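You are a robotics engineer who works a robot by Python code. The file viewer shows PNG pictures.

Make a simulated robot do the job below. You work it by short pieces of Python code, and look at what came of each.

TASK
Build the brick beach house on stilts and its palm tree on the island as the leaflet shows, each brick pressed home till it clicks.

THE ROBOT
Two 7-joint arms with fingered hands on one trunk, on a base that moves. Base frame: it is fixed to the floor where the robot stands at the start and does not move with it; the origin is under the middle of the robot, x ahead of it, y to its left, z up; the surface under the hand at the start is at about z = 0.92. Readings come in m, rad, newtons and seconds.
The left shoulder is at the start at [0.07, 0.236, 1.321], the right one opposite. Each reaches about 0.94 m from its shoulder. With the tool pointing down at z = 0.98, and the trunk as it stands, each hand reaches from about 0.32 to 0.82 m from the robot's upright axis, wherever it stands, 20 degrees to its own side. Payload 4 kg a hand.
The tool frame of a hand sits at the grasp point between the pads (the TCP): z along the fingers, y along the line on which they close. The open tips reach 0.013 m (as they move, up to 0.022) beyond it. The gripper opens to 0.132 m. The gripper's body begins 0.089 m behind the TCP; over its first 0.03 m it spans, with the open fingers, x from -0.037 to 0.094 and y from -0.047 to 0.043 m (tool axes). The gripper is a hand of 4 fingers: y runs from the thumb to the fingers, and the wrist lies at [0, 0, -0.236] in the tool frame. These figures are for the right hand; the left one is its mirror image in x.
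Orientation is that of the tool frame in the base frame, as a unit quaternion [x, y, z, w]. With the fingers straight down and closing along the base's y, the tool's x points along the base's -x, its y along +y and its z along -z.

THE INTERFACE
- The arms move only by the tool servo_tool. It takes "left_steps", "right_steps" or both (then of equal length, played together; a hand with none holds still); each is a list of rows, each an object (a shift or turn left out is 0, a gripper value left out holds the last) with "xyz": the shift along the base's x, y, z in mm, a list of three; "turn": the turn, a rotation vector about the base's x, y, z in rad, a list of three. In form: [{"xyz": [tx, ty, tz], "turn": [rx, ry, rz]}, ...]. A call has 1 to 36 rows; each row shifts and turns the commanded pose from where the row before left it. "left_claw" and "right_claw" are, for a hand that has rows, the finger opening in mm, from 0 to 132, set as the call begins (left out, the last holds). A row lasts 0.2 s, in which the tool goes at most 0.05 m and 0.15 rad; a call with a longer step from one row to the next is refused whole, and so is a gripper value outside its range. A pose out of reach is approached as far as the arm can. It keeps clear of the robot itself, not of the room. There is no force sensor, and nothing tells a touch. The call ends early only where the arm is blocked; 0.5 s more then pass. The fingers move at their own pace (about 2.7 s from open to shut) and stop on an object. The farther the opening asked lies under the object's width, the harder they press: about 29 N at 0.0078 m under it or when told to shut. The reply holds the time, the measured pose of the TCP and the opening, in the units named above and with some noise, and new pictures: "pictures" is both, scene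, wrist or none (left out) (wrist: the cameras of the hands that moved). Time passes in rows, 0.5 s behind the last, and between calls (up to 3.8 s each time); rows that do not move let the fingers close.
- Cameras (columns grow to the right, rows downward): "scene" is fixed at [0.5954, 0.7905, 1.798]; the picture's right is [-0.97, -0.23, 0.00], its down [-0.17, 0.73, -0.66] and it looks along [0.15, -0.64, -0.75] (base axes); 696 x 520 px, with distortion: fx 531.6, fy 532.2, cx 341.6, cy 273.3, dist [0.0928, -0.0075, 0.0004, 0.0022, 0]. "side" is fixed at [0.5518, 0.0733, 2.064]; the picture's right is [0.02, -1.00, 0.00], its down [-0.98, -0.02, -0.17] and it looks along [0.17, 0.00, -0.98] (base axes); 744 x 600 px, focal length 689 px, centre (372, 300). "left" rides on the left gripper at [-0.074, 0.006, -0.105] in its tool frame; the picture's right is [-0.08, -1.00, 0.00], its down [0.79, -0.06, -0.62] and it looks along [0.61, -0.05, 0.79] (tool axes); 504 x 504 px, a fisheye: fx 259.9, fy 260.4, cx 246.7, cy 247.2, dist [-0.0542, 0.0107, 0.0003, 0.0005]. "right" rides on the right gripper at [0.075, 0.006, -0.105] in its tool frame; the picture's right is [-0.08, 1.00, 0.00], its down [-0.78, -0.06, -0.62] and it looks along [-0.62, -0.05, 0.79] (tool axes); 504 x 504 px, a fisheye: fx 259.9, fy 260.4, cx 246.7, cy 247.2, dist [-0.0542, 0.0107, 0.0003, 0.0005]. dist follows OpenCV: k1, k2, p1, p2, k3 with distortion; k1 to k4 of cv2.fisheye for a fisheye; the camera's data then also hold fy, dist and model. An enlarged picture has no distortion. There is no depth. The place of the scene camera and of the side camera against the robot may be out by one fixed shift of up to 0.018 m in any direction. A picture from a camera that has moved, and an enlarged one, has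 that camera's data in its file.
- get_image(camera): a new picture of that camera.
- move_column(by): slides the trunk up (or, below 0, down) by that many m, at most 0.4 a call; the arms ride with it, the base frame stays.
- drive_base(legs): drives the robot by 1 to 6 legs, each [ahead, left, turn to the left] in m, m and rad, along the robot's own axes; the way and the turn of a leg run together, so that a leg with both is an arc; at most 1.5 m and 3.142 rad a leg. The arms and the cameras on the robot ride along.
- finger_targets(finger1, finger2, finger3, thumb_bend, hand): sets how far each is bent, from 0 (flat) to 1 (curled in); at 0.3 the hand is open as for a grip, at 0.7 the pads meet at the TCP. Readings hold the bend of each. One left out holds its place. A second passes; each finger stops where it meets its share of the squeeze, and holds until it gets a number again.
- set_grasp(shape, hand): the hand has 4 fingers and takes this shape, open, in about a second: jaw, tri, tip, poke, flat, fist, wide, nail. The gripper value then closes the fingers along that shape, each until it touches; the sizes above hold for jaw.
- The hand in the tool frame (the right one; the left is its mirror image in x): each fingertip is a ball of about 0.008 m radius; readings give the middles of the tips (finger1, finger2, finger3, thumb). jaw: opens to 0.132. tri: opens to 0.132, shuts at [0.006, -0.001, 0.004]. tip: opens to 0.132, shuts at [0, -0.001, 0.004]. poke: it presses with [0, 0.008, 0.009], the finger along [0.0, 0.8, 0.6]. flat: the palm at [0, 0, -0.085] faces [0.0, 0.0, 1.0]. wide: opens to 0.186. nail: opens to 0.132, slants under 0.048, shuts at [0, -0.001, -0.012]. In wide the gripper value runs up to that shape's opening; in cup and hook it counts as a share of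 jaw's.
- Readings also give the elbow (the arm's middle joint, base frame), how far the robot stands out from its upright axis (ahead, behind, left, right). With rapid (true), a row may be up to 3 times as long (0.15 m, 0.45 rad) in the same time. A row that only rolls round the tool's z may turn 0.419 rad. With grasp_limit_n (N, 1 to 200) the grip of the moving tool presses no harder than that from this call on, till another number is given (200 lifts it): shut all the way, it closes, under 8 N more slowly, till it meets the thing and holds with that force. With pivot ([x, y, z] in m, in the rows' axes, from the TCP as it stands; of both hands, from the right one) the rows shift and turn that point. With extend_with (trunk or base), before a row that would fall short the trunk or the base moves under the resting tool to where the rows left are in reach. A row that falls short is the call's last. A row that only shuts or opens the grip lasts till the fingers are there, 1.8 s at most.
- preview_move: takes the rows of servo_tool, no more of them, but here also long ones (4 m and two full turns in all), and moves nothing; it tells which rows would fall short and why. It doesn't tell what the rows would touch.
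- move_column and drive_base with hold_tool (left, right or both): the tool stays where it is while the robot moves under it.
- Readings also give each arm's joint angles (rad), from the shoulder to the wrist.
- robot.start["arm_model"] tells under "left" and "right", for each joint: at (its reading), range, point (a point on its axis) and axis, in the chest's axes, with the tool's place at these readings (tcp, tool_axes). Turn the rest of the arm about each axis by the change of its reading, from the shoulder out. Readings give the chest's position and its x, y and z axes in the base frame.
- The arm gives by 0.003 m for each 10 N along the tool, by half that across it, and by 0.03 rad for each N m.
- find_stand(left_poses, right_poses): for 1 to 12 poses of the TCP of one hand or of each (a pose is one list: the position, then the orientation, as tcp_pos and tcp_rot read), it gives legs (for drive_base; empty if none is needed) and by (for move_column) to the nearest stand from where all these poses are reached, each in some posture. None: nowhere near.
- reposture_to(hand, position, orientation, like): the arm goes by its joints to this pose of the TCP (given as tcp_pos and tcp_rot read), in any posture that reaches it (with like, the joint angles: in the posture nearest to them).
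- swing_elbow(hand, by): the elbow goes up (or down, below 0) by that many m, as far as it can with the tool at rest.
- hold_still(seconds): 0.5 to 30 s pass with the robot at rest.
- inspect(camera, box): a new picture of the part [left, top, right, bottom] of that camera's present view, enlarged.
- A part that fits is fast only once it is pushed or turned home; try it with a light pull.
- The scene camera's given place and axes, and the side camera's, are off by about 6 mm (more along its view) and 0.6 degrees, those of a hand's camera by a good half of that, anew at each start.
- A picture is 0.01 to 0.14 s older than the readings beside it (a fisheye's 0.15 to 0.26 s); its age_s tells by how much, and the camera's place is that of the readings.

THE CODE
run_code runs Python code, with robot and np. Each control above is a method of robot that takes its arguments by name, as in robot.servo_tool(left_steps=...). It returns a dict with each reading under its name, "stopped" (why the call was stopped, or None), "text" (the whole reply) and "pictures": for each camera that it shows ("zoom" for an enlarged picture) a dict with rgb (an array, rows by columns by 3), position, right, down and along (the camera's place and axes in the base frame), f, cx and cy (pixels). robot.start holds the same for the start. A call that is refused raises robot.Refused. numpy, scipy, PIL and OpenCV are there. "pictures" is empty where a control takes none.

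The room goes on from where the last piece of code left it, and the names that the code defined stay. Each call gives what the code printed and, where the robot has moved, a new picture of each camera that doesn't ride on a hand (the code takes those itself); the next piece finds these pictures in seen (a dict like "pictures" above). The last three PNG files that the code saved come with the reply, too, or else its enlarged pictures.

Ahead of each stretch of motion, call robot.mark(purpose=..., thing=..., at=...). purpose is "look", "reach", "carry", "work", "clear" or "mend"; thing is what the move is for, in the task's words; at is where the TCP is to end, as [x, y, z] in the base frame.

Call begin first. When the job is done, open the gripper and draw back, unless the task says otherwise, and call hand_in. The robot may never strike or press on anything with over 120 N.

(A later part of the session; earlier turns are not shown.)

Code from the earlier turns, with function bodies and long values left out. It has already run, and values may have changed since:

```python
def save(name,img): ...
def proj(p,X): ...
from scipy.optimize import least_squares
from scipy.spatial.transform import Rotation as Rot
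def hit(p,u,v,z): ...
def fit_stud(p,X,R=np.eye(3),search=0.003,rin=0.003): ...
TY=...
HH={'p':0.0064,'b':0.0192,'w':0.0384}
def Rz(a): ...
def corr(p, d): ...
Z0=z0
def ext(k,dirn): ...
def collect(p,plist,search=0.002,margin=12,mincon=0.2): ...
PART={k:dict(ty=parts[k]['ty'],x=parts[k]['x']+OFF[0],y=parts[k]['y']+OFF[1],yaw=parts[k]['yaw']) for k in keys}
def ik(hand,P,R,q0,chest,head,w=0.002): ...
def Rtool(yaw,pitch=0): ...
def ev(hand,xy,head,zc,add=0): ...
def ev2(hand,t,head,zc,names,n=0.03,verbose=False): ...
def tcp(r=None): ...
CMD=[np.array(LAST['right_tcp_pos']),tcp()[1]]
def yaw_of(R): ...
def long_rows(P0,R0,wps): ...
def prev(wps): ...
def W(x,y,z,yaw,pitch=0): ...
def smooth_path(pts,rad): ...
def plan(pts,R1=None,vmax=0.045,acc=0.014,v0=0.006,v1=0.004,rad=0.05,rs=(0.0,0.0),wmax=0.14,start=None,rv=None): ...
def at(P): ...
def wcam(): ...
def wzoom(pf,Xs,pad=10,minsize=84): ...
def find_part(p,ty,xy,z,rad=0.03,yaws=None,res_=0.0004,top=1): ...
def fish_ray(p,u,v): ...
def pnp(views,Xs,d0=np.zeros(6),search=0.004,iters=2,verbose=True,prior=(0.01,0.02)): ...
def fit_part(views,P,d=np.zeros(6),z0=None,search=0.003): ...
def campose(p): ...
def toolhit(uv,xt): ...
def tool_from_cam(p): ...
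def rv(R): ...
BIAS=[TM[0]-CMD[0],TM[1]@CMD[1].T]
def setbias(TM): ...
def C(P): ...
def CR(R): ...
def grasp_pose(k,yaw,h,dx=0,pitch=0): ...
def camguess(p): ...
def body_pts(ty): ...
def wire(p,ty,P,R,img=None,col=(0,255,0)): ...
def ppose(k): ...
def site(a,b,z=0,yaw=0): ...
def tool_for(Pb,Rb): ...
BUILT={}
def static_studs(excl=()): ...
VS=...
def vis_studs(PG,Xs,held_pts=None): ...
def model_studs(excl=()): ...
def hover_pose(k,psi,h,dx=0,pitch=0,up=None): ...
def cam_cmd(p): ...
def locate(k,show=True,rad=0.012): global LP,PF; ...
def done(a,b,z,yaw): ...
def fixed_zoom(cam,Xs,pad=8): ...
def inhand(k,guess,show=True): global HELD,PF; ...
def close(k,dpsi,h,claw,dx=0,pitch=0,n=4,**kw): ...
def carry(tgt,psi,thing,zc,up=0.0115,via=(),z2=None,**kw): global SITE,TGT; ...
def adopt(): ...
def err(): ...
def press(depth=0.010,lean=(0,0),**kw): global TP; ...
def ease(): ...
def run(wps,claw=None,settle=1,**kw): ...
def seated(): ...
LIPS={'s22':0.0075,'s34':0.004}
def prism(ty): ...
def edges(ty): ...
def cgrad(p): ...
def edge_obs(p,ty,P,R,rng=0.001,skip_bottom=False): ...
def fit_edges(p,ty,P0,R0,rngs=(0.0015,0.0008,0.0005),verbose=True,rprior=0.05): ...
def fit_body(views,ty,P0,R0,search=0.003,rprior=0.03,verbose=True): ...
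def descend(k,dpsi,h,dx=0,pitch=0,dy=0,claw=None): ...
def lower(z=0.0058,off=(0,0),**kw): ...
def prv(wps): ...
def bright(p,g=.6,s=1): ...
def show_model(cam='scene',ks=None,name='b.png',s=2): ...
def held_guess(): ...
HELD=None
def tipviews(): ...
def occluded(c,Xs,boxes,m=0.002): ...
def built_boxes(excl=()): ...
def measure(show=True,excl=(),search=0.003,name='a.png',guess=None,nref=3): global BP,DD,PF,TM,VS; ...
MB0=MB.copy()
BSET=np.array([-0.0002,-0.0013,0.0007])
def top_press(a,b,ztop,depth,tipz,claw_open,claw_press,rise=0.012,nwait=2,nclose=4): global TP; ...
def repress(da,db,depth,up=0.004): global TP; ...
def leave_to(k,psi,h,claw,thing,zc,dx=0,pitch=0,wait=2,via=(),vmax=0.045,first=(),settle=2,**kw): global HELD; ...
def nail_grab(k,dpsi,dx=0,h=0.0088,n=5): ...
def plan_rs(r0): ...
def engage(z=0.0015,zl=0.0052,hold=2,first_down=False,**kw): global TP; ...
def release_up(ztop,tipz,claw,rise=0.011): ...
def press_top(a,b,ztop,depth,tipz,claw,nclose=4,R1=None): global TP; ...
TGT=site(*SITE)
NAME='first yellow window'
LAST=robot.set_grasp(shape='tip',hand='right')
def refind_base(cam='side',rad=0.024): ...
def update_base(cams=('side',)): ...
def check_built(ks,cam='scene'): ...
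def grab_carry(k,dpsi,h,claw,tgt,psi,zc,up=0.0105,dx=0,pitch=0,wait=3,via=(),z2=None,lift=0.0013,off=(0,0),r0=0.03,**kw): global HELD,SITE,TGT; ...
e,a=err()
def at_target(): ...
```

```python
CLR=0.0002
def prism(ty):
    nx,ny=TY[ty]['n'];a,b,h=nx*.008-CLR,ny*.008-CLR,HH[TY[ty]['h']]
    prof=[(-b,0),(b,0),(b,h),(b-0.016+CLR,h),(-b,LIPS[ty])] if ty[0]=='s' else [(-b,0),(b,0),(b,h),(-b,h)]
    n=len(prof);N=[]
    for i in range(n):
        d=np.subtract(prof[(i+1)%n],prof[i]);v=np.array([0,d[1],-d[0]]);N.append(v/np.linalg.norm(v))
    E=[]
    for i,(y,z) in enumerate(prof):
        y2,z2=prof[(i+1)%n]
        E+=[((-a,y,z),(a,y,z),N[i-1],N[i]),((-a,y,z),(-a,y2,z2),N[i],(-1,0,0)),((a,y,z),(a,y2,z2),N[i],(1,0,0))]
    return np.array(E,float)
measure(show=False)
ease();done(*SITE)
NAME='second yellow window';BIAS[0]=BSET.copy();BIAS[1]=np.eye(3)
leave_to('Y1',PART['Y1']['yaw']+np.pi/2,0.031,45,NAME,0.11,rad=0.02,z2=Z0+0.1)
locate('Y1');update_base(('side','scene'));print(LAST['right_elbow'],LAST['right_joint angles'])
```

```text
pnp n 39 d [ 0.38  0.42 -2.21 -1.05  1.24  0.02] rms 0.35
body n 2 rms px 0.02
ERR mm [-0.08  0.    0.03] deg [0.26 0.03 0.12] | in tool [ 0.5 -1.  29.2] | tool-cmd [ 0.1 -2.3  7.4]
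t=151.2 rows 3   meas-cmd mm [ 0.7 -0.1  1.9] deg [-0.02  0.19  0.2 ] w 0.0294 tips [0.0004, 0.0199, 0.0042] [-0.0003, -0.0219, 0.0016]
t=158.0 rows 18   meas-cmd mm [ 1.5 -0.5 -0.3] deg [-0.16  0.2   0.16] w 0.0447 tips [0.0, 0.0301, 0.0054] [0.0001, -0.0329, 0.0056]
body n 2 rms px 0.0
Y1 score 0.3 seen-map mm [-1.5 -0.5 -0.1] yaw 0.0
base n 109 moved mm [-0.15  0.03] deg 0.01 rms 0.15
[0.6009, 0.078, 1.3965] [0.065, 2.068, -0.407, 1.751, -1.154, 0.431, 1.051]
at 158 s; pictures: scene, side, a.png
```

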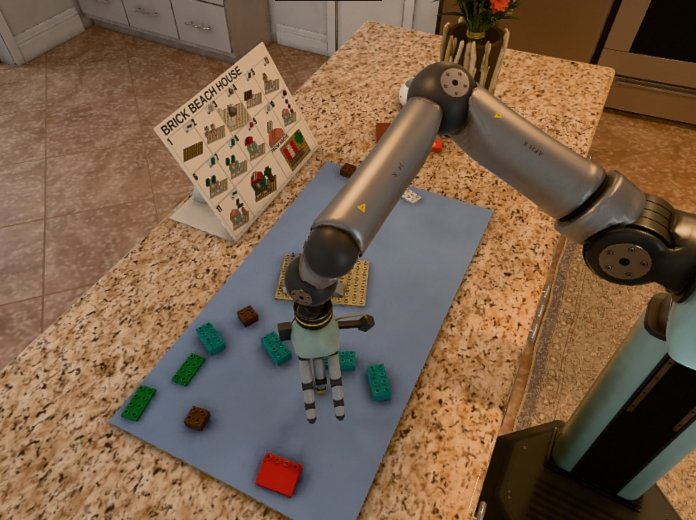

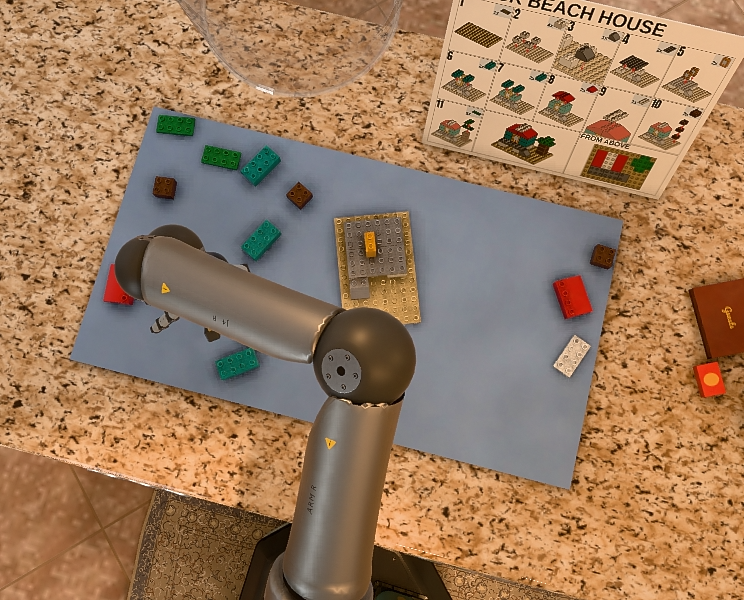

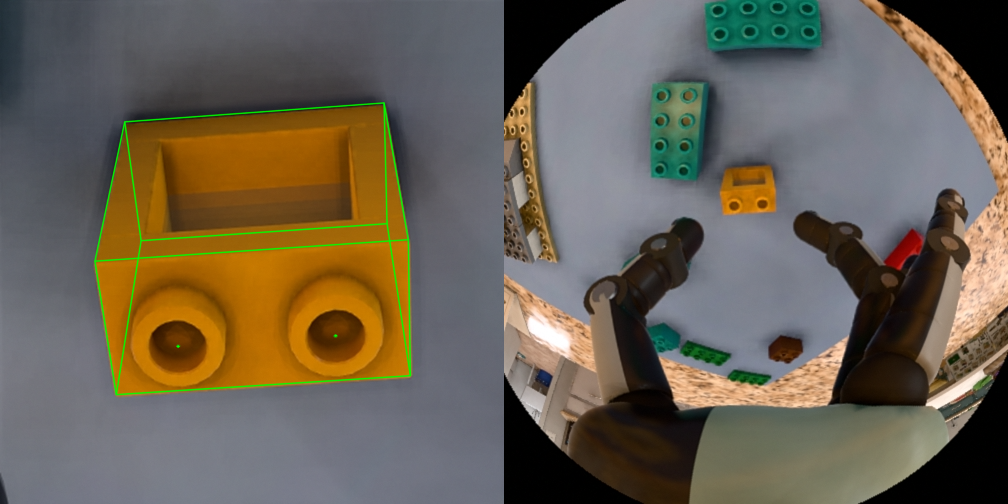

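```python
def place(zl=0.0058,z=0.002,off=(0,0)):
    lower(zl,off=off);e,a=err()
    if e[2]<3.9 and np.hypot(e[0],e[1])<0.45: return True
    engage(z=z,hold=2 if np.hypot(e[0],e[1])>0.3 else 0);e,a=err()
    return e[2]<3.9 and np.hypot(e[0],e[1])<0.6
if descend('Y1',np.pi/2,0.0315):
    grab_carry('Y1',np.pi/2,0.0315,20,(0.032,-0.040,0.0256),96,0.09,z2=0.128,rad=0.03,via=[np.r_[0.79,0.15,Z0+0.128]])
    measure(search=0.004)
    if place():
        press(0.0075);at_target()
```

```text
t=159.4 rows 5   meas-cmd mm [ 0.7 -0.5 -0.9] deg [-0.06  0.21  0.02] w 0.0447 tips [0.0, 0.0301, 0.0054] [0.0001, -0.0329, 0.0056]
body n 2 rms px 0.0
Y1 score 0.3 seen-map mm [ 1.2 -0.2  0.6] yaw 0.08
site (0.032, -0.04, 0.0256, 0) tool yaw 96.4
t=163.5 rows 20   meas-cmd mm [-0.4 -0.   0.5] deg [-0.28  0.02  0.09] w 0.029 tips [-0.0005, 0.0198, 0.004] [-0.0009, -0.0231, 0.0021]
pnp n 39 d [ 0.46  0.9  -2.12 -1.33  1.16  0.69] rms 0.29
body n 2 rms px 0.02
ERR mm [-0.52 -1.31 10.89] deg [ 1.24  0.43 -0.09] | in tool [ 0.3 -1.2 33.4] | tool-cmd [-0.7 -1.8 -0.5]
t=164.5 rows 3   meas-cmd mm [-0.   0.1 -0.6] deg [ 0.03  0.13 -0.16] w 0.029 tips [-0.0005, 0.0198, 0.004] [-0.0009, -0.0231, 0.0021]
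pnp n 34 d [ 0.71 -0.25 -1.59 -1.52  0.58  0.4 ] rms 0.3
body n 2 rms px 0.0
ERR mm [ 0.14 -1.25  6.7 ] deg [ 0.27 -0.16 -0.22] | in tool [ 0.4 -1.2 33.2] | tool-cmd [-0.4 -3.1  0.3]
t=165.6 rows 5   meas-cmd mm [-0.8 -0.3  3.4] deg [0.29 0.49 0.11] w 0.0289 tips [-0.0005, 0.0198, 0.004] [-0.0006, -0.0215, 0.0022]
pnp n 34 d [-0.24 -1.03 -1.05 -1.27  0.32  0.63] rms 0.32
body n 2 rms px 0.01
ERR mm [-0.28  1.46  4.56] deg [0.46 0.14 0.31] | in tool [ 0.2 -1.1 32.9] | tool-cmd [-0.6 -2.   2.5]
at 166 s; pictures: scene, side, a.png
```

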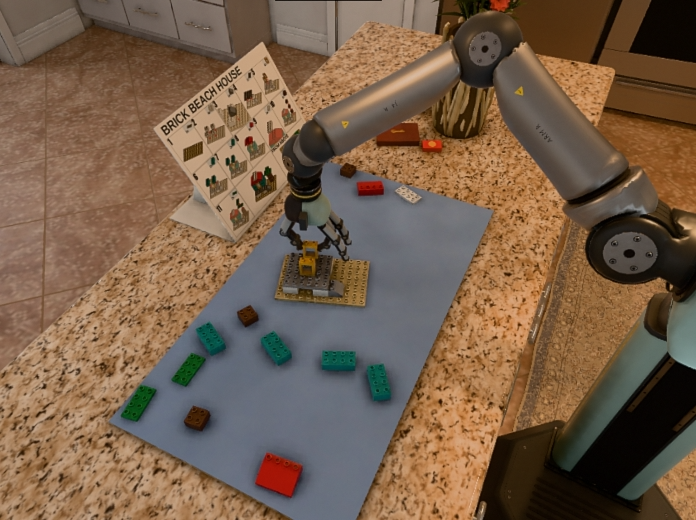

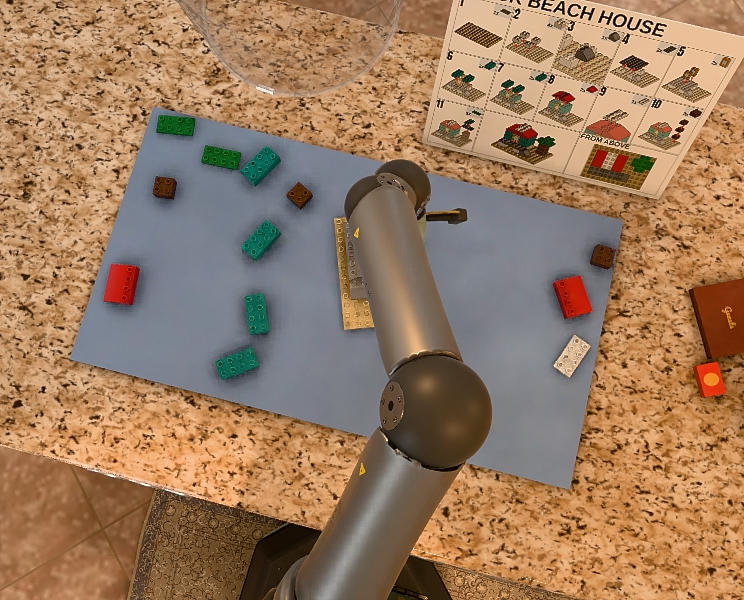

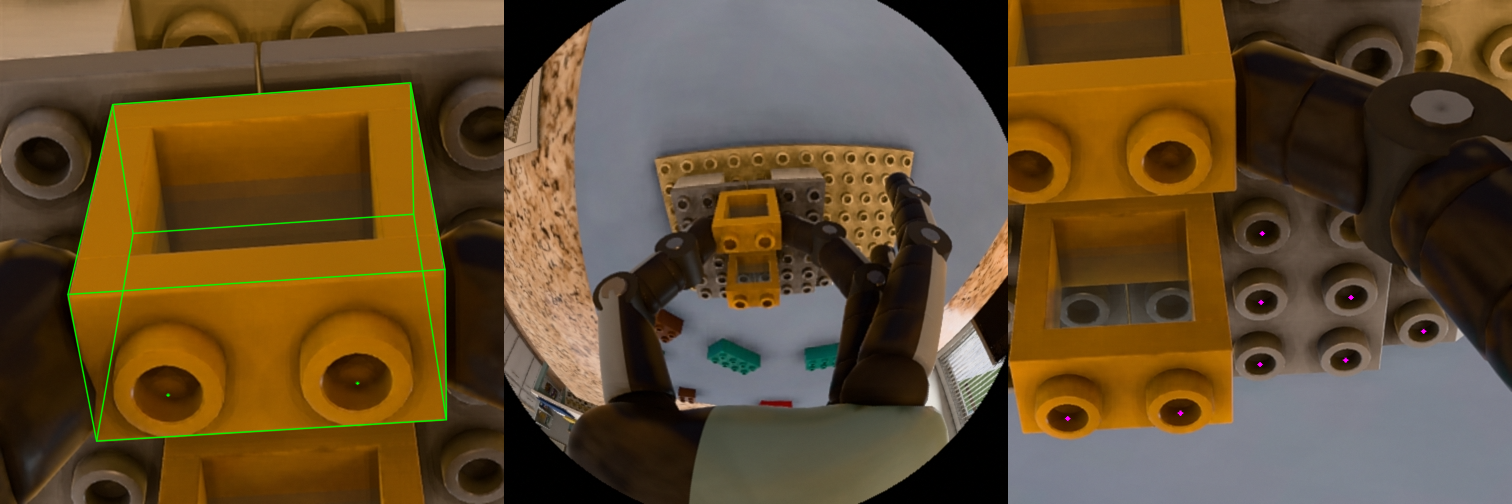

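```python
def lower(z=0.0058,off=(0,0),**kw):
    adopt();a,b,zz,yw=SITE;T,TR=tool_for(site(a+off[0],b+off[1],zz+z)[0],TGT[1]);dz=max(CMD[0][2]-C(T)[2],0)
    run([(C(T)+[0,0,dz*.4],CR(TR)),(C(T),CR(TR))],settle=2)
    return measure(**kw)
def reengage(z=0.002):
    global TP
    adopt();BIAS[0][2]=0.0003;T,TR=tool_for(TGT[0],TGT[1]);TP=(C(T),CMD[1])
    T2=TGT[0]-(BIAS[1]@CMD[1])@HELD['P'];TP=(C(T2),CMD[1])
    robot.mark(purpose='mend',thing=NAME,at=at(TP[0]))
    run([(np.r_[CMD[0][:2],TP[0][2]+0.0055],TP[1]),(TP[0]+[0,0,0.0055],TP[1]),(TP[0]+[0,0,0.005],TP[1]),(TP[0]+[0,0,0.0035],TP[1]),(TP[0]+[0,0,z],TP[1])])
    measure();e,a=err();return e[2]<3.9 and np.hypot(e[0],e[1])<0.6
if reengage():
    press(0.0075);at_target()
```

```text
t=166.9 rows 6   meas-cmd mm [ 0.2 -0.9  3.3] deg [0.22 0.41 0.11] w 0.0288 tips [-0.0005, 0.0198, 0.004] [-0.0006, -0.0215, 0.0022]
pnp n 33 d [-0.13  0.2  -2.32 -2.11  0.25  0.75] rms 0.32
body n 2 rms px 0.0
ERR mm [-0.02 -0.04  3.5 ] deg [1.17 0.4  0.15] | in tool [-0.2 -0.9 32.9] | tool-cmd [-0.4 -2.4  1.9]
t=168.0 rows 5   meas-cmd mm [ 0.2 -0.8 10.2] deg [-0.08  0.04  0.2 ] w 0.0295 tips [-0.0005, 0.0198, 0.004] [-0.0006, -0.0215, 0.0022]
pnp n 34 d [-0.6  -0.93 -2.17 -0.83  0.98 -1.14] rms 0.35
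body n 2 rms px 0.01
ERR mm [0.05 0.13 0.21] deg [0.62 0.06 0.12] | in tool [-0.6 -0.6 32.1] | tool-cmd [-0.1 -2.5  8.8]
studs vs seated (mm, in plane): [[0.14, -0.09], [0.08, -0.07]]
at 168 s; pictures: scene, side, a.png
```

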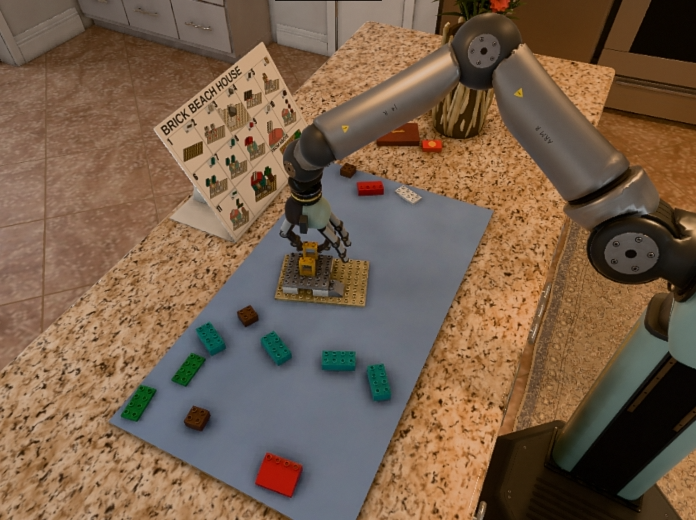

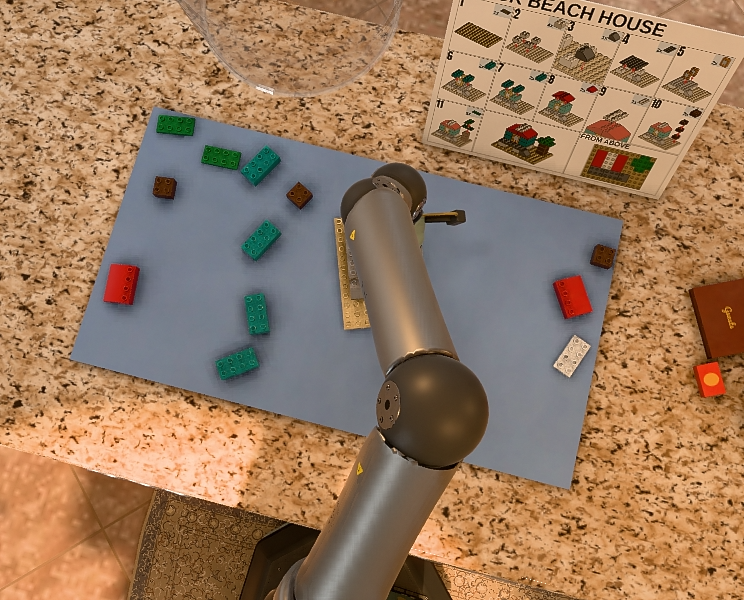

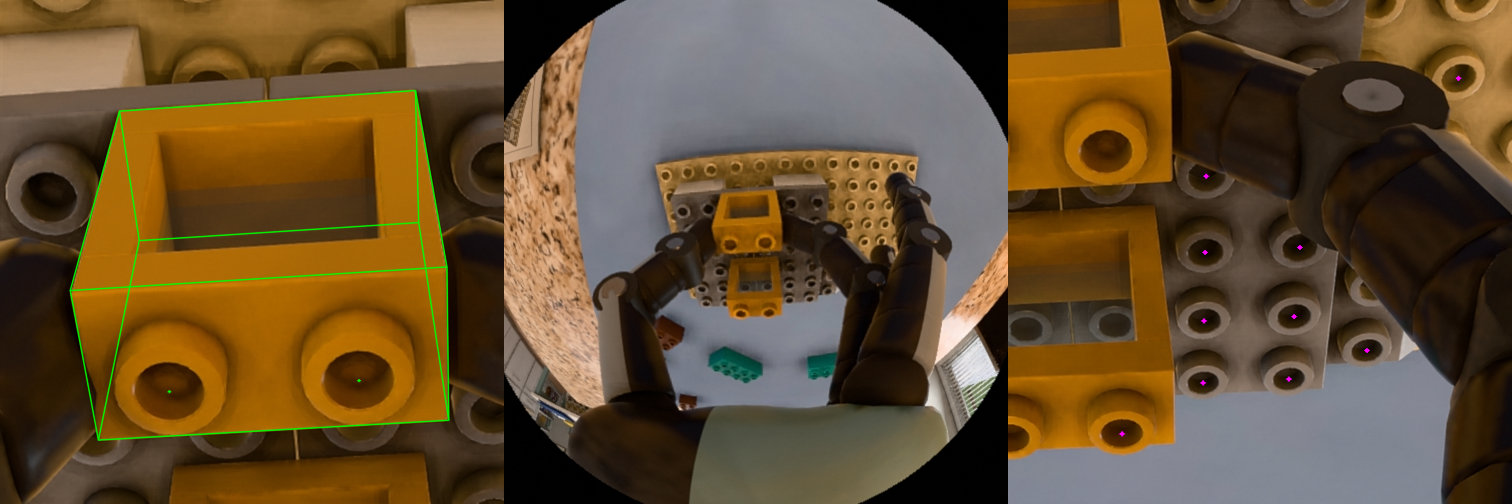

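```python
ease();done(*SITE)
BSET=np.array([0.0,-0.0018,0.0003])
NAME='first teal wall brick';BIAS[0]=BSET.copy();BIAS[1]=np.eye(3)
def _fit_body0(views,ty,P0,R0,search=0.003,rprior=0.03,verbose=True):
    B=body_pts(ty);P,R=np.array(P0),R0
    B=B[~occluded(views[0]['position'],B@R.T+P,built_boxes(),m=0.002)] if len(BUILT) else B
    for it in range(3):
        obs=[]
        for p in views:
            h,w=p['rgb'].shape[:2]
            for b in B:
                X=P+R@b;u=proj(p,X);m=p['f']*0.004/np.linalg.norm(X-p['position'])
                if not(m<u[0]<w-m and m<u[1]<h-m): continue
                f=fit_stud(p,X,R,search=search if it==0 else 0.0006)
                if f and f['con']>0.15 and f['inl']>0.7 and abs(f['r']-0.003)<0.0004: obs.append((p,b,f['uv']))
        if len(obs)<2: return None
        c=B.mean(0)
        def un(v):
            Rn=Rot.from_rotvec(v[3:]).as_matrix()@R0;return P0+R0@c+v[:3]-Rn@c,Rn
        def f(v):
            Pn,Rn=un(v)
            return np.r_[np.concatenate([(proj(p,Pn+Rn@b)-uv)*1500/p['f'] for p,b,uv in obs])/0.3,v[:3]/0.005,v[3:]/rprior]
        s=least_squares(f,np.zeros(6),loss='soft_l1',f_scale=2);P,R=un(s.x)
    if verbose: print('body n',len(obs),'rms px',(np.sqrt(np.mean(s.fun[:-6]**2))*.3).round(2))
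    return P,R
leave_to('T4',PART['T4']['yaw']+np.pi/2,0.0165,76,NAME,0.112,rad=0.025,z2=Z0+0.08)
locate('T4');update_base(('side','scene'));print(LAST['right_elbow'],LAST['right_joint angles'])
qs=check_built(['D1','D2','Y1','Y2']);save('b.png',bright(qs[0],.7,1.5)['rgb'])
```

```text
t=168.7 rows 3   meas-cmd mm [-0.1  0.3  4.3] deg [-0.1   0.37  0.19] w 0.0296 tips [-0.0005, 0.0198, 0.004] [-0.0006, -0.0215, 0.0022]
t=174.1 rows 19   meas-cmd mm [-0.3 -0.3 -0. ] deg [0.16 0.38 0.08] w 0.0752 tips [-0.0001, 0.0459, 0.0045] [0.0002, -0.0477, 0.0029]
body n 8 rms px 0.07
T4 score 0.3 seen-map mm [ 0.6 -1.3  0.9] yaw 0.05
base n 162 moved mm [ 0.22 -0.03] deg 0.06 rms 0.15
[0.5836, 0.033, 1.3964] [0.368, 2.091, -0.614, 2.182, -1.127, 0.288, 1.339]
D1 n 11 dz min/max -0.04 0.12 mean [-0.01  0.02  0.03]
D2 n 14 dz min/max -0.07 0.11 mean [-0.1  -0.    0.01]
Y1 n 2 dz min/max -0.0 0.06 mean [-0.05  0.01  0.03]
Y2 n 2 dz min/max -0.02 0.04 mean [-0.1  -0.03  0.01]
at 174 s; pictures: scene, side, a.png, b.png
```

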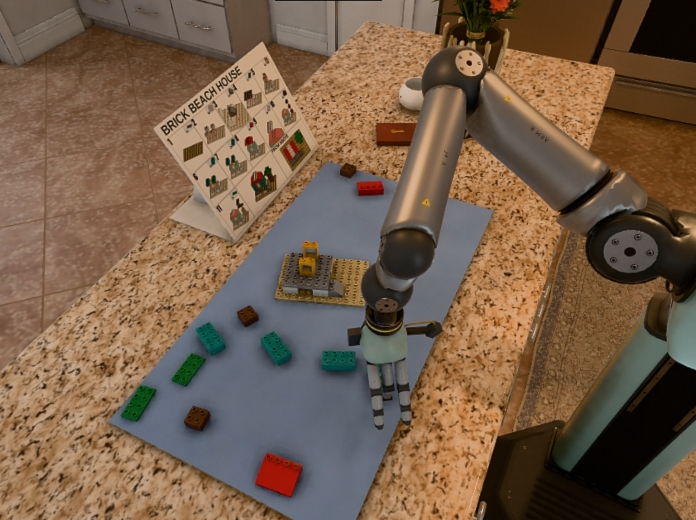

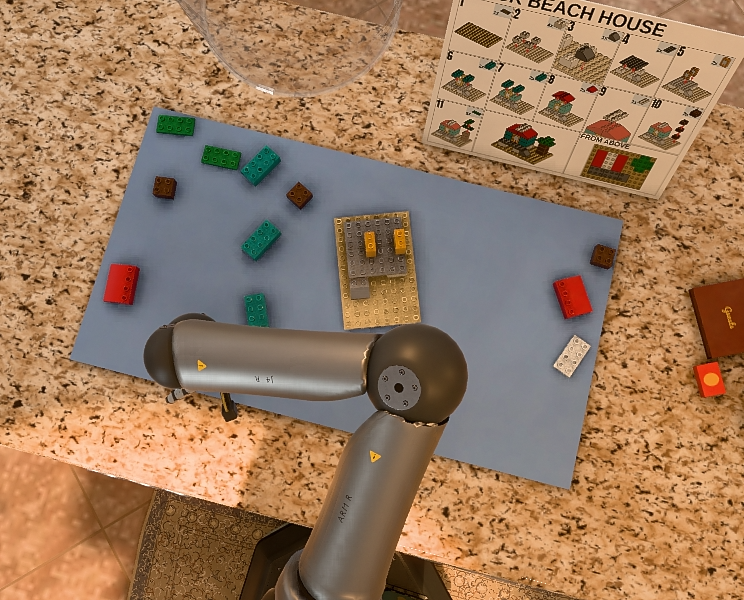

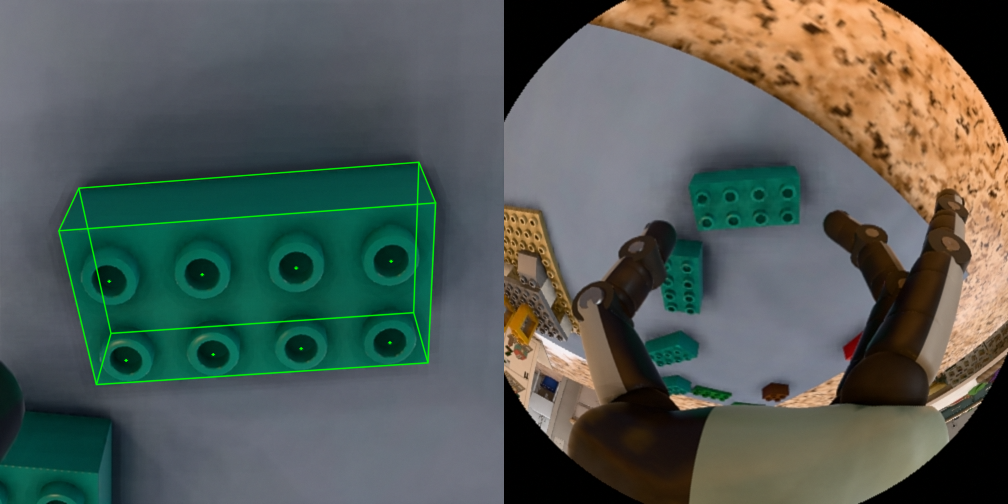

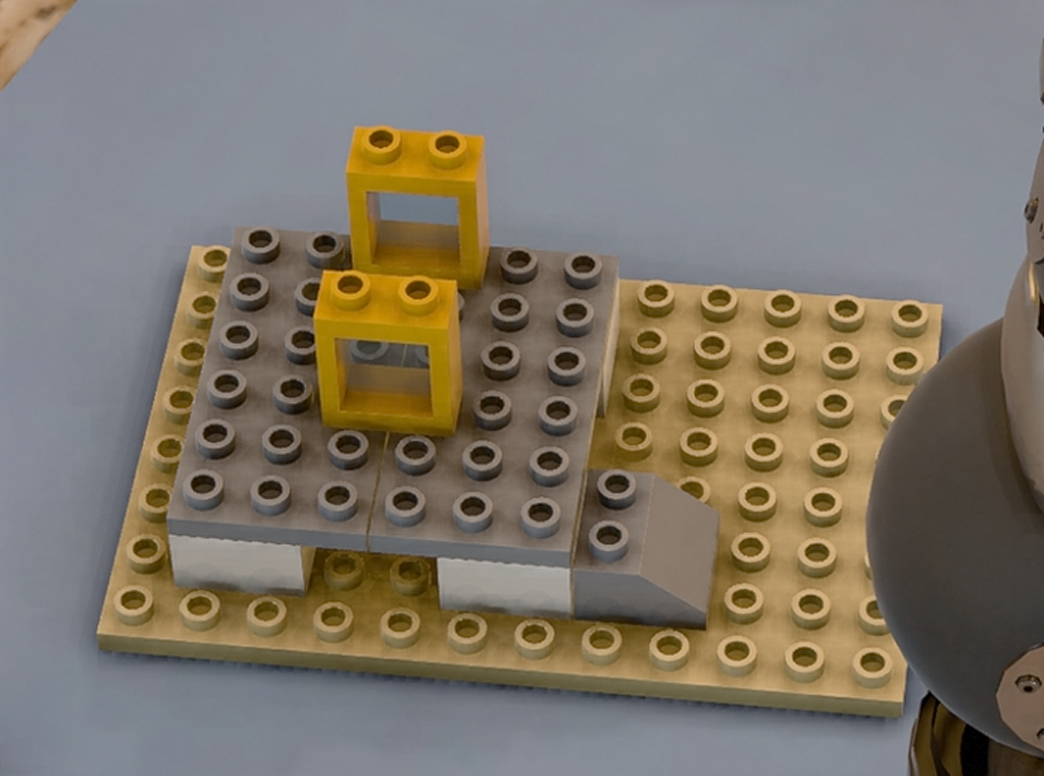

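```python
def press(depth=0.010,lean=(0,0),**kw):
    global TP
    adopt();BIAS[0][2]=min(BIAS[0][2],0.0005);T,TR=tool_for(TGT[0],TGT[1]);TP=(C(T),CR(TR))
    robot.mark(purpose='work',thing=NAME,at=at(C(T)))
    z0=CMD[0][2]-TP[0][2];zs=list(np.linspace(z0,-depth,int(np.ceil((z0+depth)/0.0035))+1)[1:])
    L=Rz(PART['base']['yaw'])@np.r_[lean,0]
    run([(TP[0]+[0,0,z]+L*np.clip(-z/0.004,0,1),TP[1]) for z in zs])
    return measure(**kw)
if descend('T4',np.pi/2,0.0165):
    grab_carry('T4',np.pi/2,0.0165,52,(0.064,-0.016,0.0256),6,0.085,z2=0.118,rad=0.025,off=(0.005,0),via=[np.r_[0.76,0.16,Z0+0.118]])
    measure(search=0.004)
```

```text
t=175.1 rows 4   meas-cmd mm [-1.3 -0.4 -1. ] deg [0.21 0.1  0.24] w 0.0752 tips [-0.0001, 0.0459, 0.0045] [0.0002, -0.0477, 0.0029]
body n 8 rms px 0.13
T4 score 0.3 seen-map mm [-0.3 -0.7 -0.9] yaw -0.07
site (0.064, -0.016, 0.0256, 270) tool yaw 6.9
t=179.0 rows 19   meas-cmd mm [-0.8 -3.1 -0.6] deg [0.28 0.02 0.11] w 0.0571 tips [0.0001, 0.0357, 0.0054] [-0.0002, -0.0385, 0.0034]
pnp n 52 d [ 3.48 -0.99 -2.03 -1.99  2.31  1.08] rms 0.92
body n 8 rms px 0.13
ERR mm [ 4.61 -0.7   8.5 ] deg [ 0.04 -0.16  0.28] | in tool [-0.9 -0.8 20.2] | tool-cmd [-0.9 -2.9 -1.4]
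at 179 s; pictures: scene, side, a.png
```

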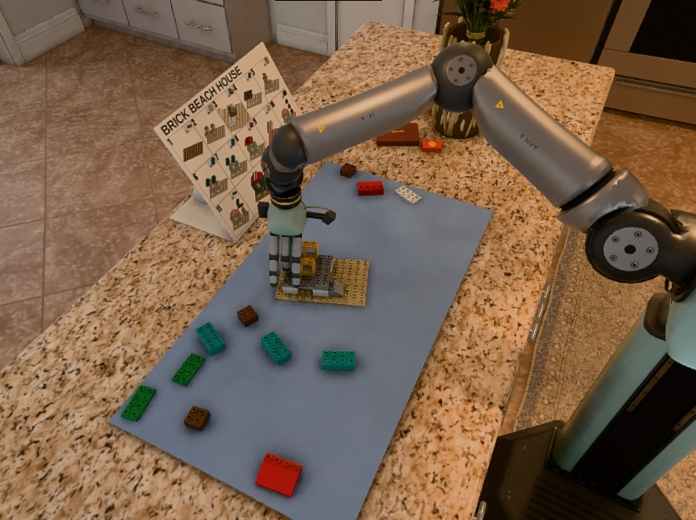

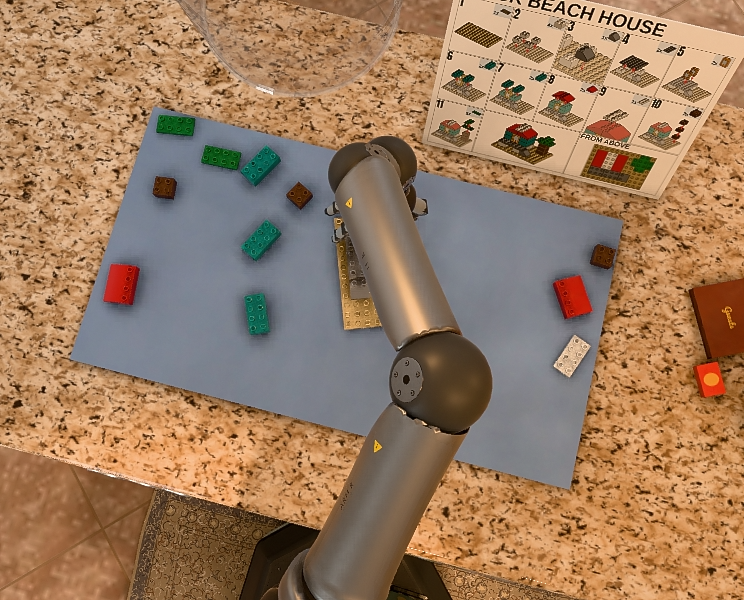

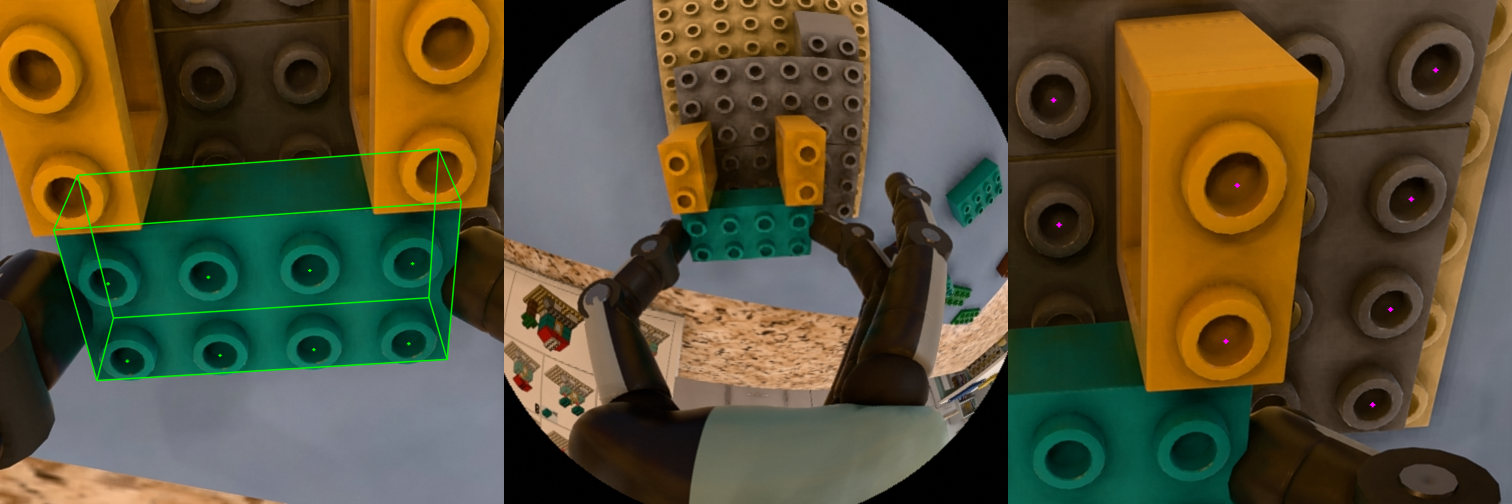

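```python
if place(off=(0.0002,0)):
    press(0.014);print(LAST['right_fingertips'])
```

```text
t=179.9 rows 4   meas-cmd mm [-0.2 -1.1  0.7] deg [ 0.1  -0.04 -0.18] w 0.0571 tips [0.0001, 0.0357, 0.0054] [-0.0002, -0.0385, 0.0034]
pnp n 44 d [ 2.13 -0.58 -1.31 -0.64  2.46  1.14] rms 1.1
body n 6 rms px 0.09
ERR mm [0.41 1.21 7.08] deg [ 0.03 -0.04 -0.2 ] | in tool [-0.9 -0.9 20.3] | tool-cmd [-0.8 -1.6 -0.1]
t=181.0 rows 5   meas-cmd mm [-0.8 -1.1  0.4] deg [ 0.03 -0.19  0.07] w 0.0569 tips [0.0001, 0.0357, 0.0054] [-0.0002, -0.0385, 0.0034]
pnp n 45 d [ 2.61 -0.4  -1.76  0.74  2.94  0.07] rms 1.18
body n 6 rms px 0.06
ERR mm [0.04 0.   3.55] deg [ 0.03 -0.28  0.12] | in tool [-1.  -0.8 20.1] | tool-cmd [-0.9 -1.6  1.3]
t=182.3 rows 6   meas-cmd mm [ 0.1 -1.7 11.9] deg [ 0.08 -0.35 -0.03] w 0.0569 tips [0.0001, 0.0358, 0.0042] [-0.0002, -0.0385, 0.0034]
pnp n 38 d [ 2.36 -0.53 -0.88 -1.54  1.77 -0.28] rms 1.01
body n 6 rms px 0.15
ERR mm [ 0.06 -0.02 -0.01] deg [-0.01 -0.1   0.07] | in tool [-0.9 -0.8 18.2] | tool-cmd [-0.8 -1.6 12.5]
[[0.0225, 0.0787, 0.0036], [0.0001, 0.0358, 0.0042], [-0.0231, 0.0839, 0.0019], [-0.0002, -0.0385, 0.0034]]
at 182 s; pictures: scene, side, a.png
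```

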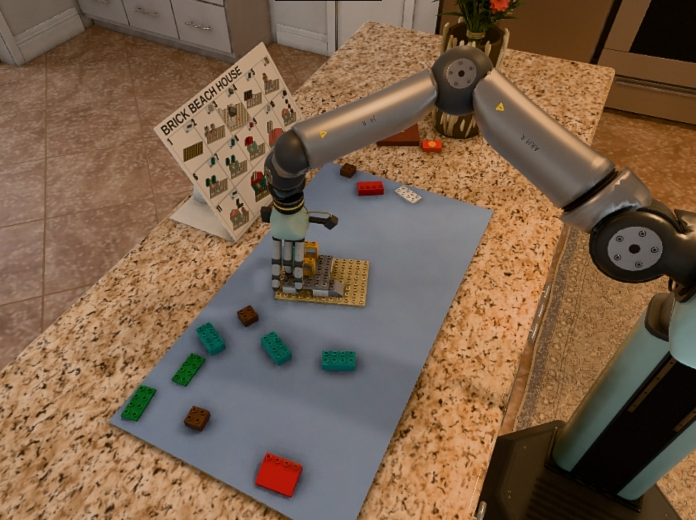

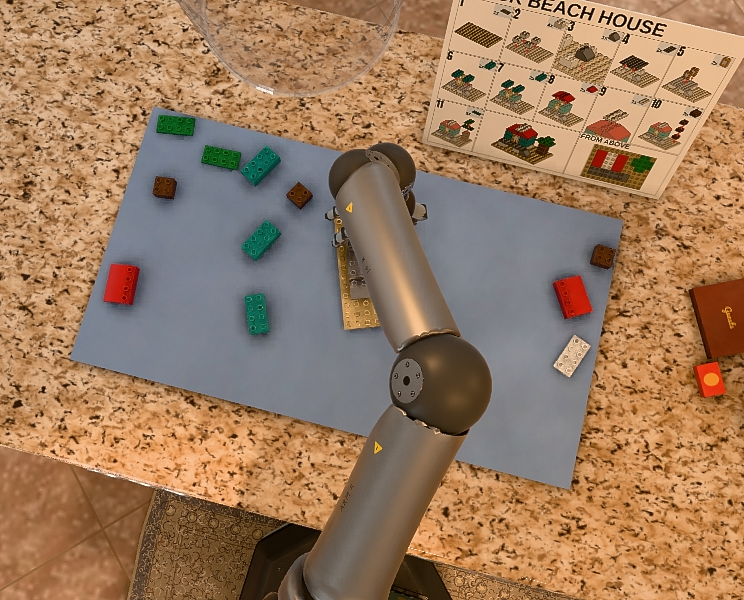

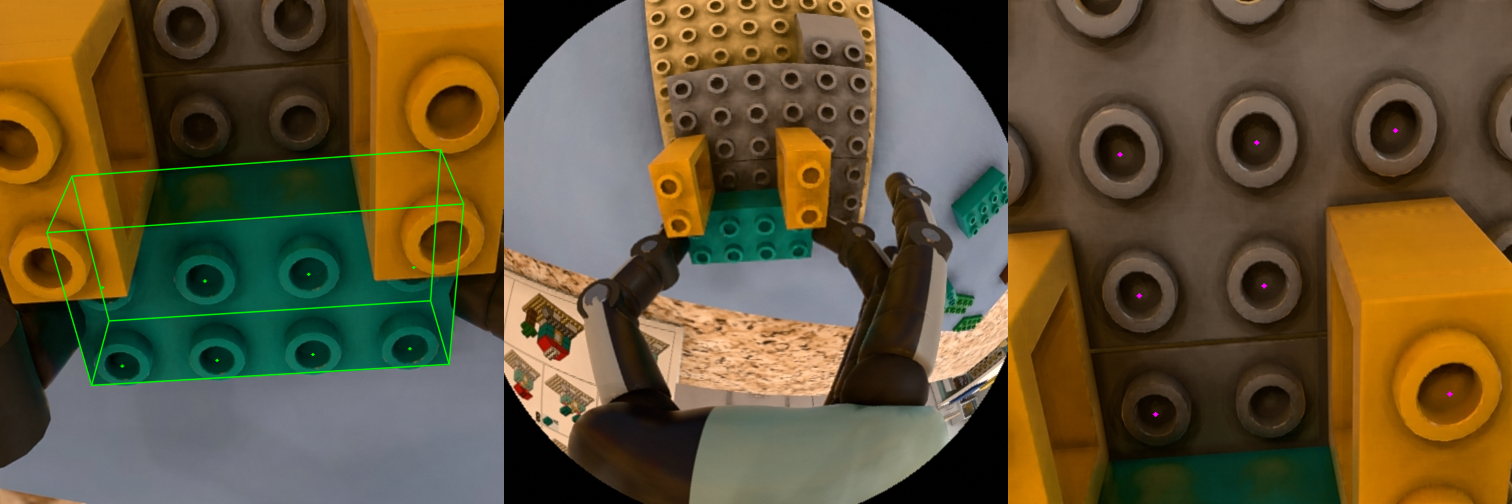

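```python
def next_part(k,dpsi,h,claw,name,zc,**kw):
    global NAME
    ease();done(*SITE)
    NAME=name;BIAS[0]=BSET.copy();BIAS[1]=np.eye(3)
    leave_to(k,PART[k]['yaw']+dpsi,h,claw,NAME,zc,**kw)
    ok=locate(k);ok2=update_base(('side','scene'))
    return ok and ok2
if next_part('T2',np.pi/2,0.0165,76,'second teal wall brick',0.112,rad=0.025,z2=Z0+0.085,r0=0.055) and descend('T2',np.pi/2,0.0165):
    grab_carry('T2',np.pi/2,0.0165,52,(0.0,-0.016,0.0256),6,0.095,z2=0.118,rad=0.025,off=(-0.005,0))
    measure(search=0.004)
```

```text
t=183.1 rows 3   meas-cmd mm [-0.3 -1.8  0.5] deg [ 0.41 -0.1  -0.03] w 0.0569 tips [-0.0001, 0.0361, 0.0044] [-0.0002, -0.0385, 0.0034]
t=187.3 rows 15   meas-cmd mm [-0.3 -2.1  1.8] deg [ 0.16  0.2  -0.3 ] w 0.0778 tips [-0.0002, 0.0452, 0.0049] [-0.0004, -0.0487, 0.0037]
body n 8 rms px 0.06
T2 score 0.3 seen-map mm [0.1 1.  0.2] yaw -0.04
base n 144 moved mm [-0.06 -0.07] deg -0.0 rms 0.15
t=188.4 rows 5   meas-cmd mm [-0.7 -0.3  0.9] deg [0.28 0.23 0.01] w 0.0778 tips [-0.0002, 0.0452, 0.0049] [-0.0004, -0.0487, 0.0037]
body n 8 rms px 0.09
T2 score 0.3 seen-map mm [ 0.5 -0.7 -1.9] yaw -0.07
site (0.0, -0.016, 0.0256, 270) tool yaw 7.1
t=191.9 rows 17   meas-cmd mm [-0.9  1.8 -0.9] deg [0.09 0.12 0.25] w 0.0573 tips [-0.0003, 0.0355, 0.0046] [-0.0004, -0.0394, 0.0028]
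pnp n 57 d [ 1.74  0.38 -2.14 -0.13  2.97 -0.12] rms 0.34
body n 8 rms px 0.11
ERR mm [-5.92  1.51 11.9 ] deg [ 0.16 -0.38  0.44] | in tool [-0.  -1.8 17.7] | tool-cmd [-0.9  0.3 -0.6]
at 192 s; pictures: scene, side, a.png
```

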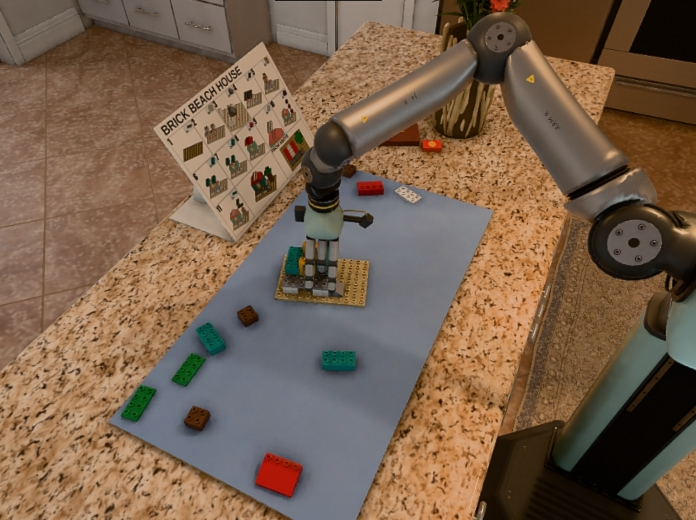

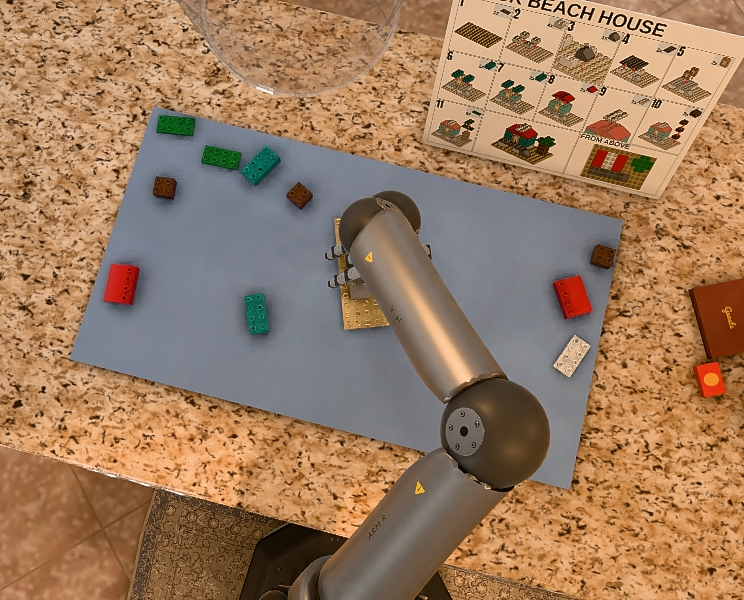

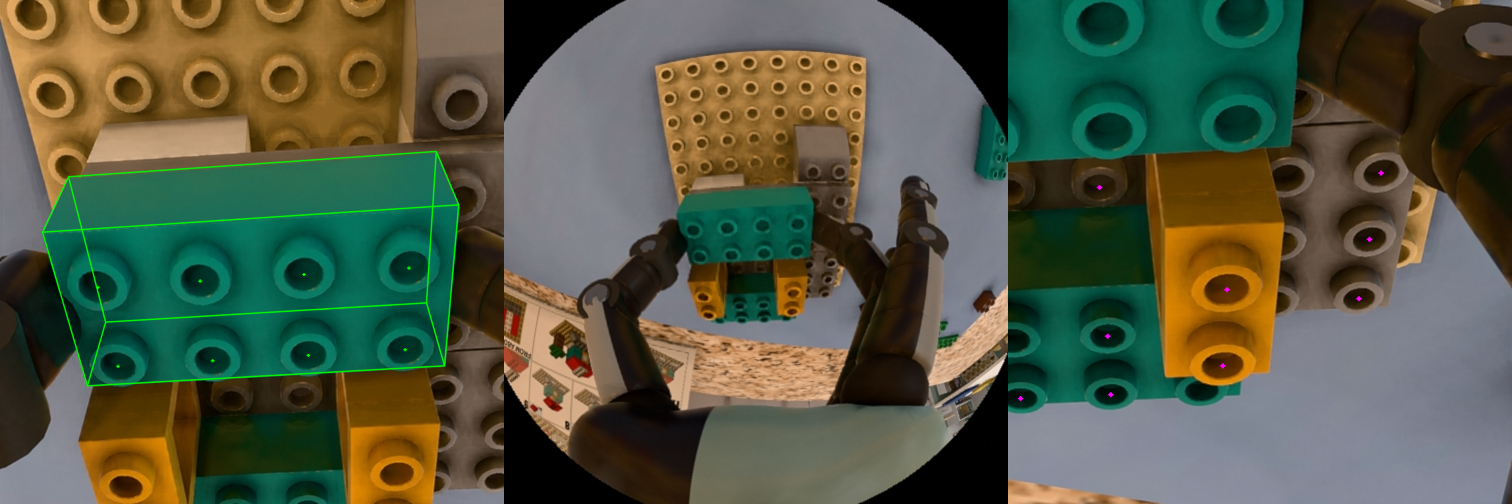

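```python
LSET=np.array([-0.0008,-0.0016,0.0])
def lower(z=0.0058,off=(0,0),**kw):
    adopt();BIAS[0]=BIAS[0]*np.array([.6,.25,.4])+LSET*np.array([.4,.75,.6])
    a,b,zz,yw=SITE;T,TR=tool_for(site(a+off[0],b+off[1],zz+z)[0],TGT[1]);dz=max(CMD[0][2]-C(T)[2],0)
    run([(C(T)+[0,0,dz*.4],CR(TR)),(C(T),CR(TR))],settle=2)
    return measure(**kw)
if place(off=(-0.0002,0)):
    press(0.014);print(LAST['right_fingertips'])
```

```text
t=192.8 rows 4   meas-cmd mm [ 0.  -1.8 -0.5] deg [ 0.29 -0.24  0.23] w 0.0573 tips [-0.0003, 0.0355, 0.0046] [-0.0004, -0.0394, 0.0028]
pnp n 52 d [ 2.11 -1.17 -1.58 -1.8   0.83  0.07] rms 0.61
body n 8 rms px 0.22
ERR mm [0.19 0.5  5.46] deg [ 0.23 -0.16 -0.  ] | in tool [ 0.  -1.7 17.6] | tool-cmd [-0.5 -0.7 -0.6]
t=193.9 rows 5   meas-cmd mm [-0.1 -1.5  1.3] deg [0.05 0.06 0.23] w 0.0567 tips [-0.0003, 0.0355, 0.0046] [-0.0004, -0.0394, 0.0028]
pnp n 40 d [ 1.47  0.07 -1.92  2.28  0.75 -0.39] rms 0.63
body n 8 rms px 0.17
ERR mm [-0.2  -0.04  3.65] deg [-0.13 -0.39 -0.05] | in tool [-0.1 -1.6 17.6] | tool-cmd [-0.8 -0.8  1. ]
t=195.5 rows 6   meas-cmd mm [ 0.1 -0.5 13.3] deg [ 0.44 -0.66 -0.05] w 0.0573 tips [0.0009, 0.0353, 0.0029] [-0.0004, -0.0394, 0.0028]
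pnp n 49 d [ 2.26  0.26 -1.25 -1.53  4.23 -1.34] rms 0.56
body n 8 rms px 0.19
ERR mm [-0.25  0.05  1.19] deg [1.7  0.97 0.02] | in tool [ 0.2 -1.4 14.6] | tool-cmd [-0.9 -1.1 12.8]
[[0.0233, 0.0802, 0.0021], [0.0009, 0.0353, 0.0029], [-0.0229, 0.086, 0.0003], [-0.0004, -0.0394, 0.0028]]
at 196 s; pictures: scene, side, a.png
```

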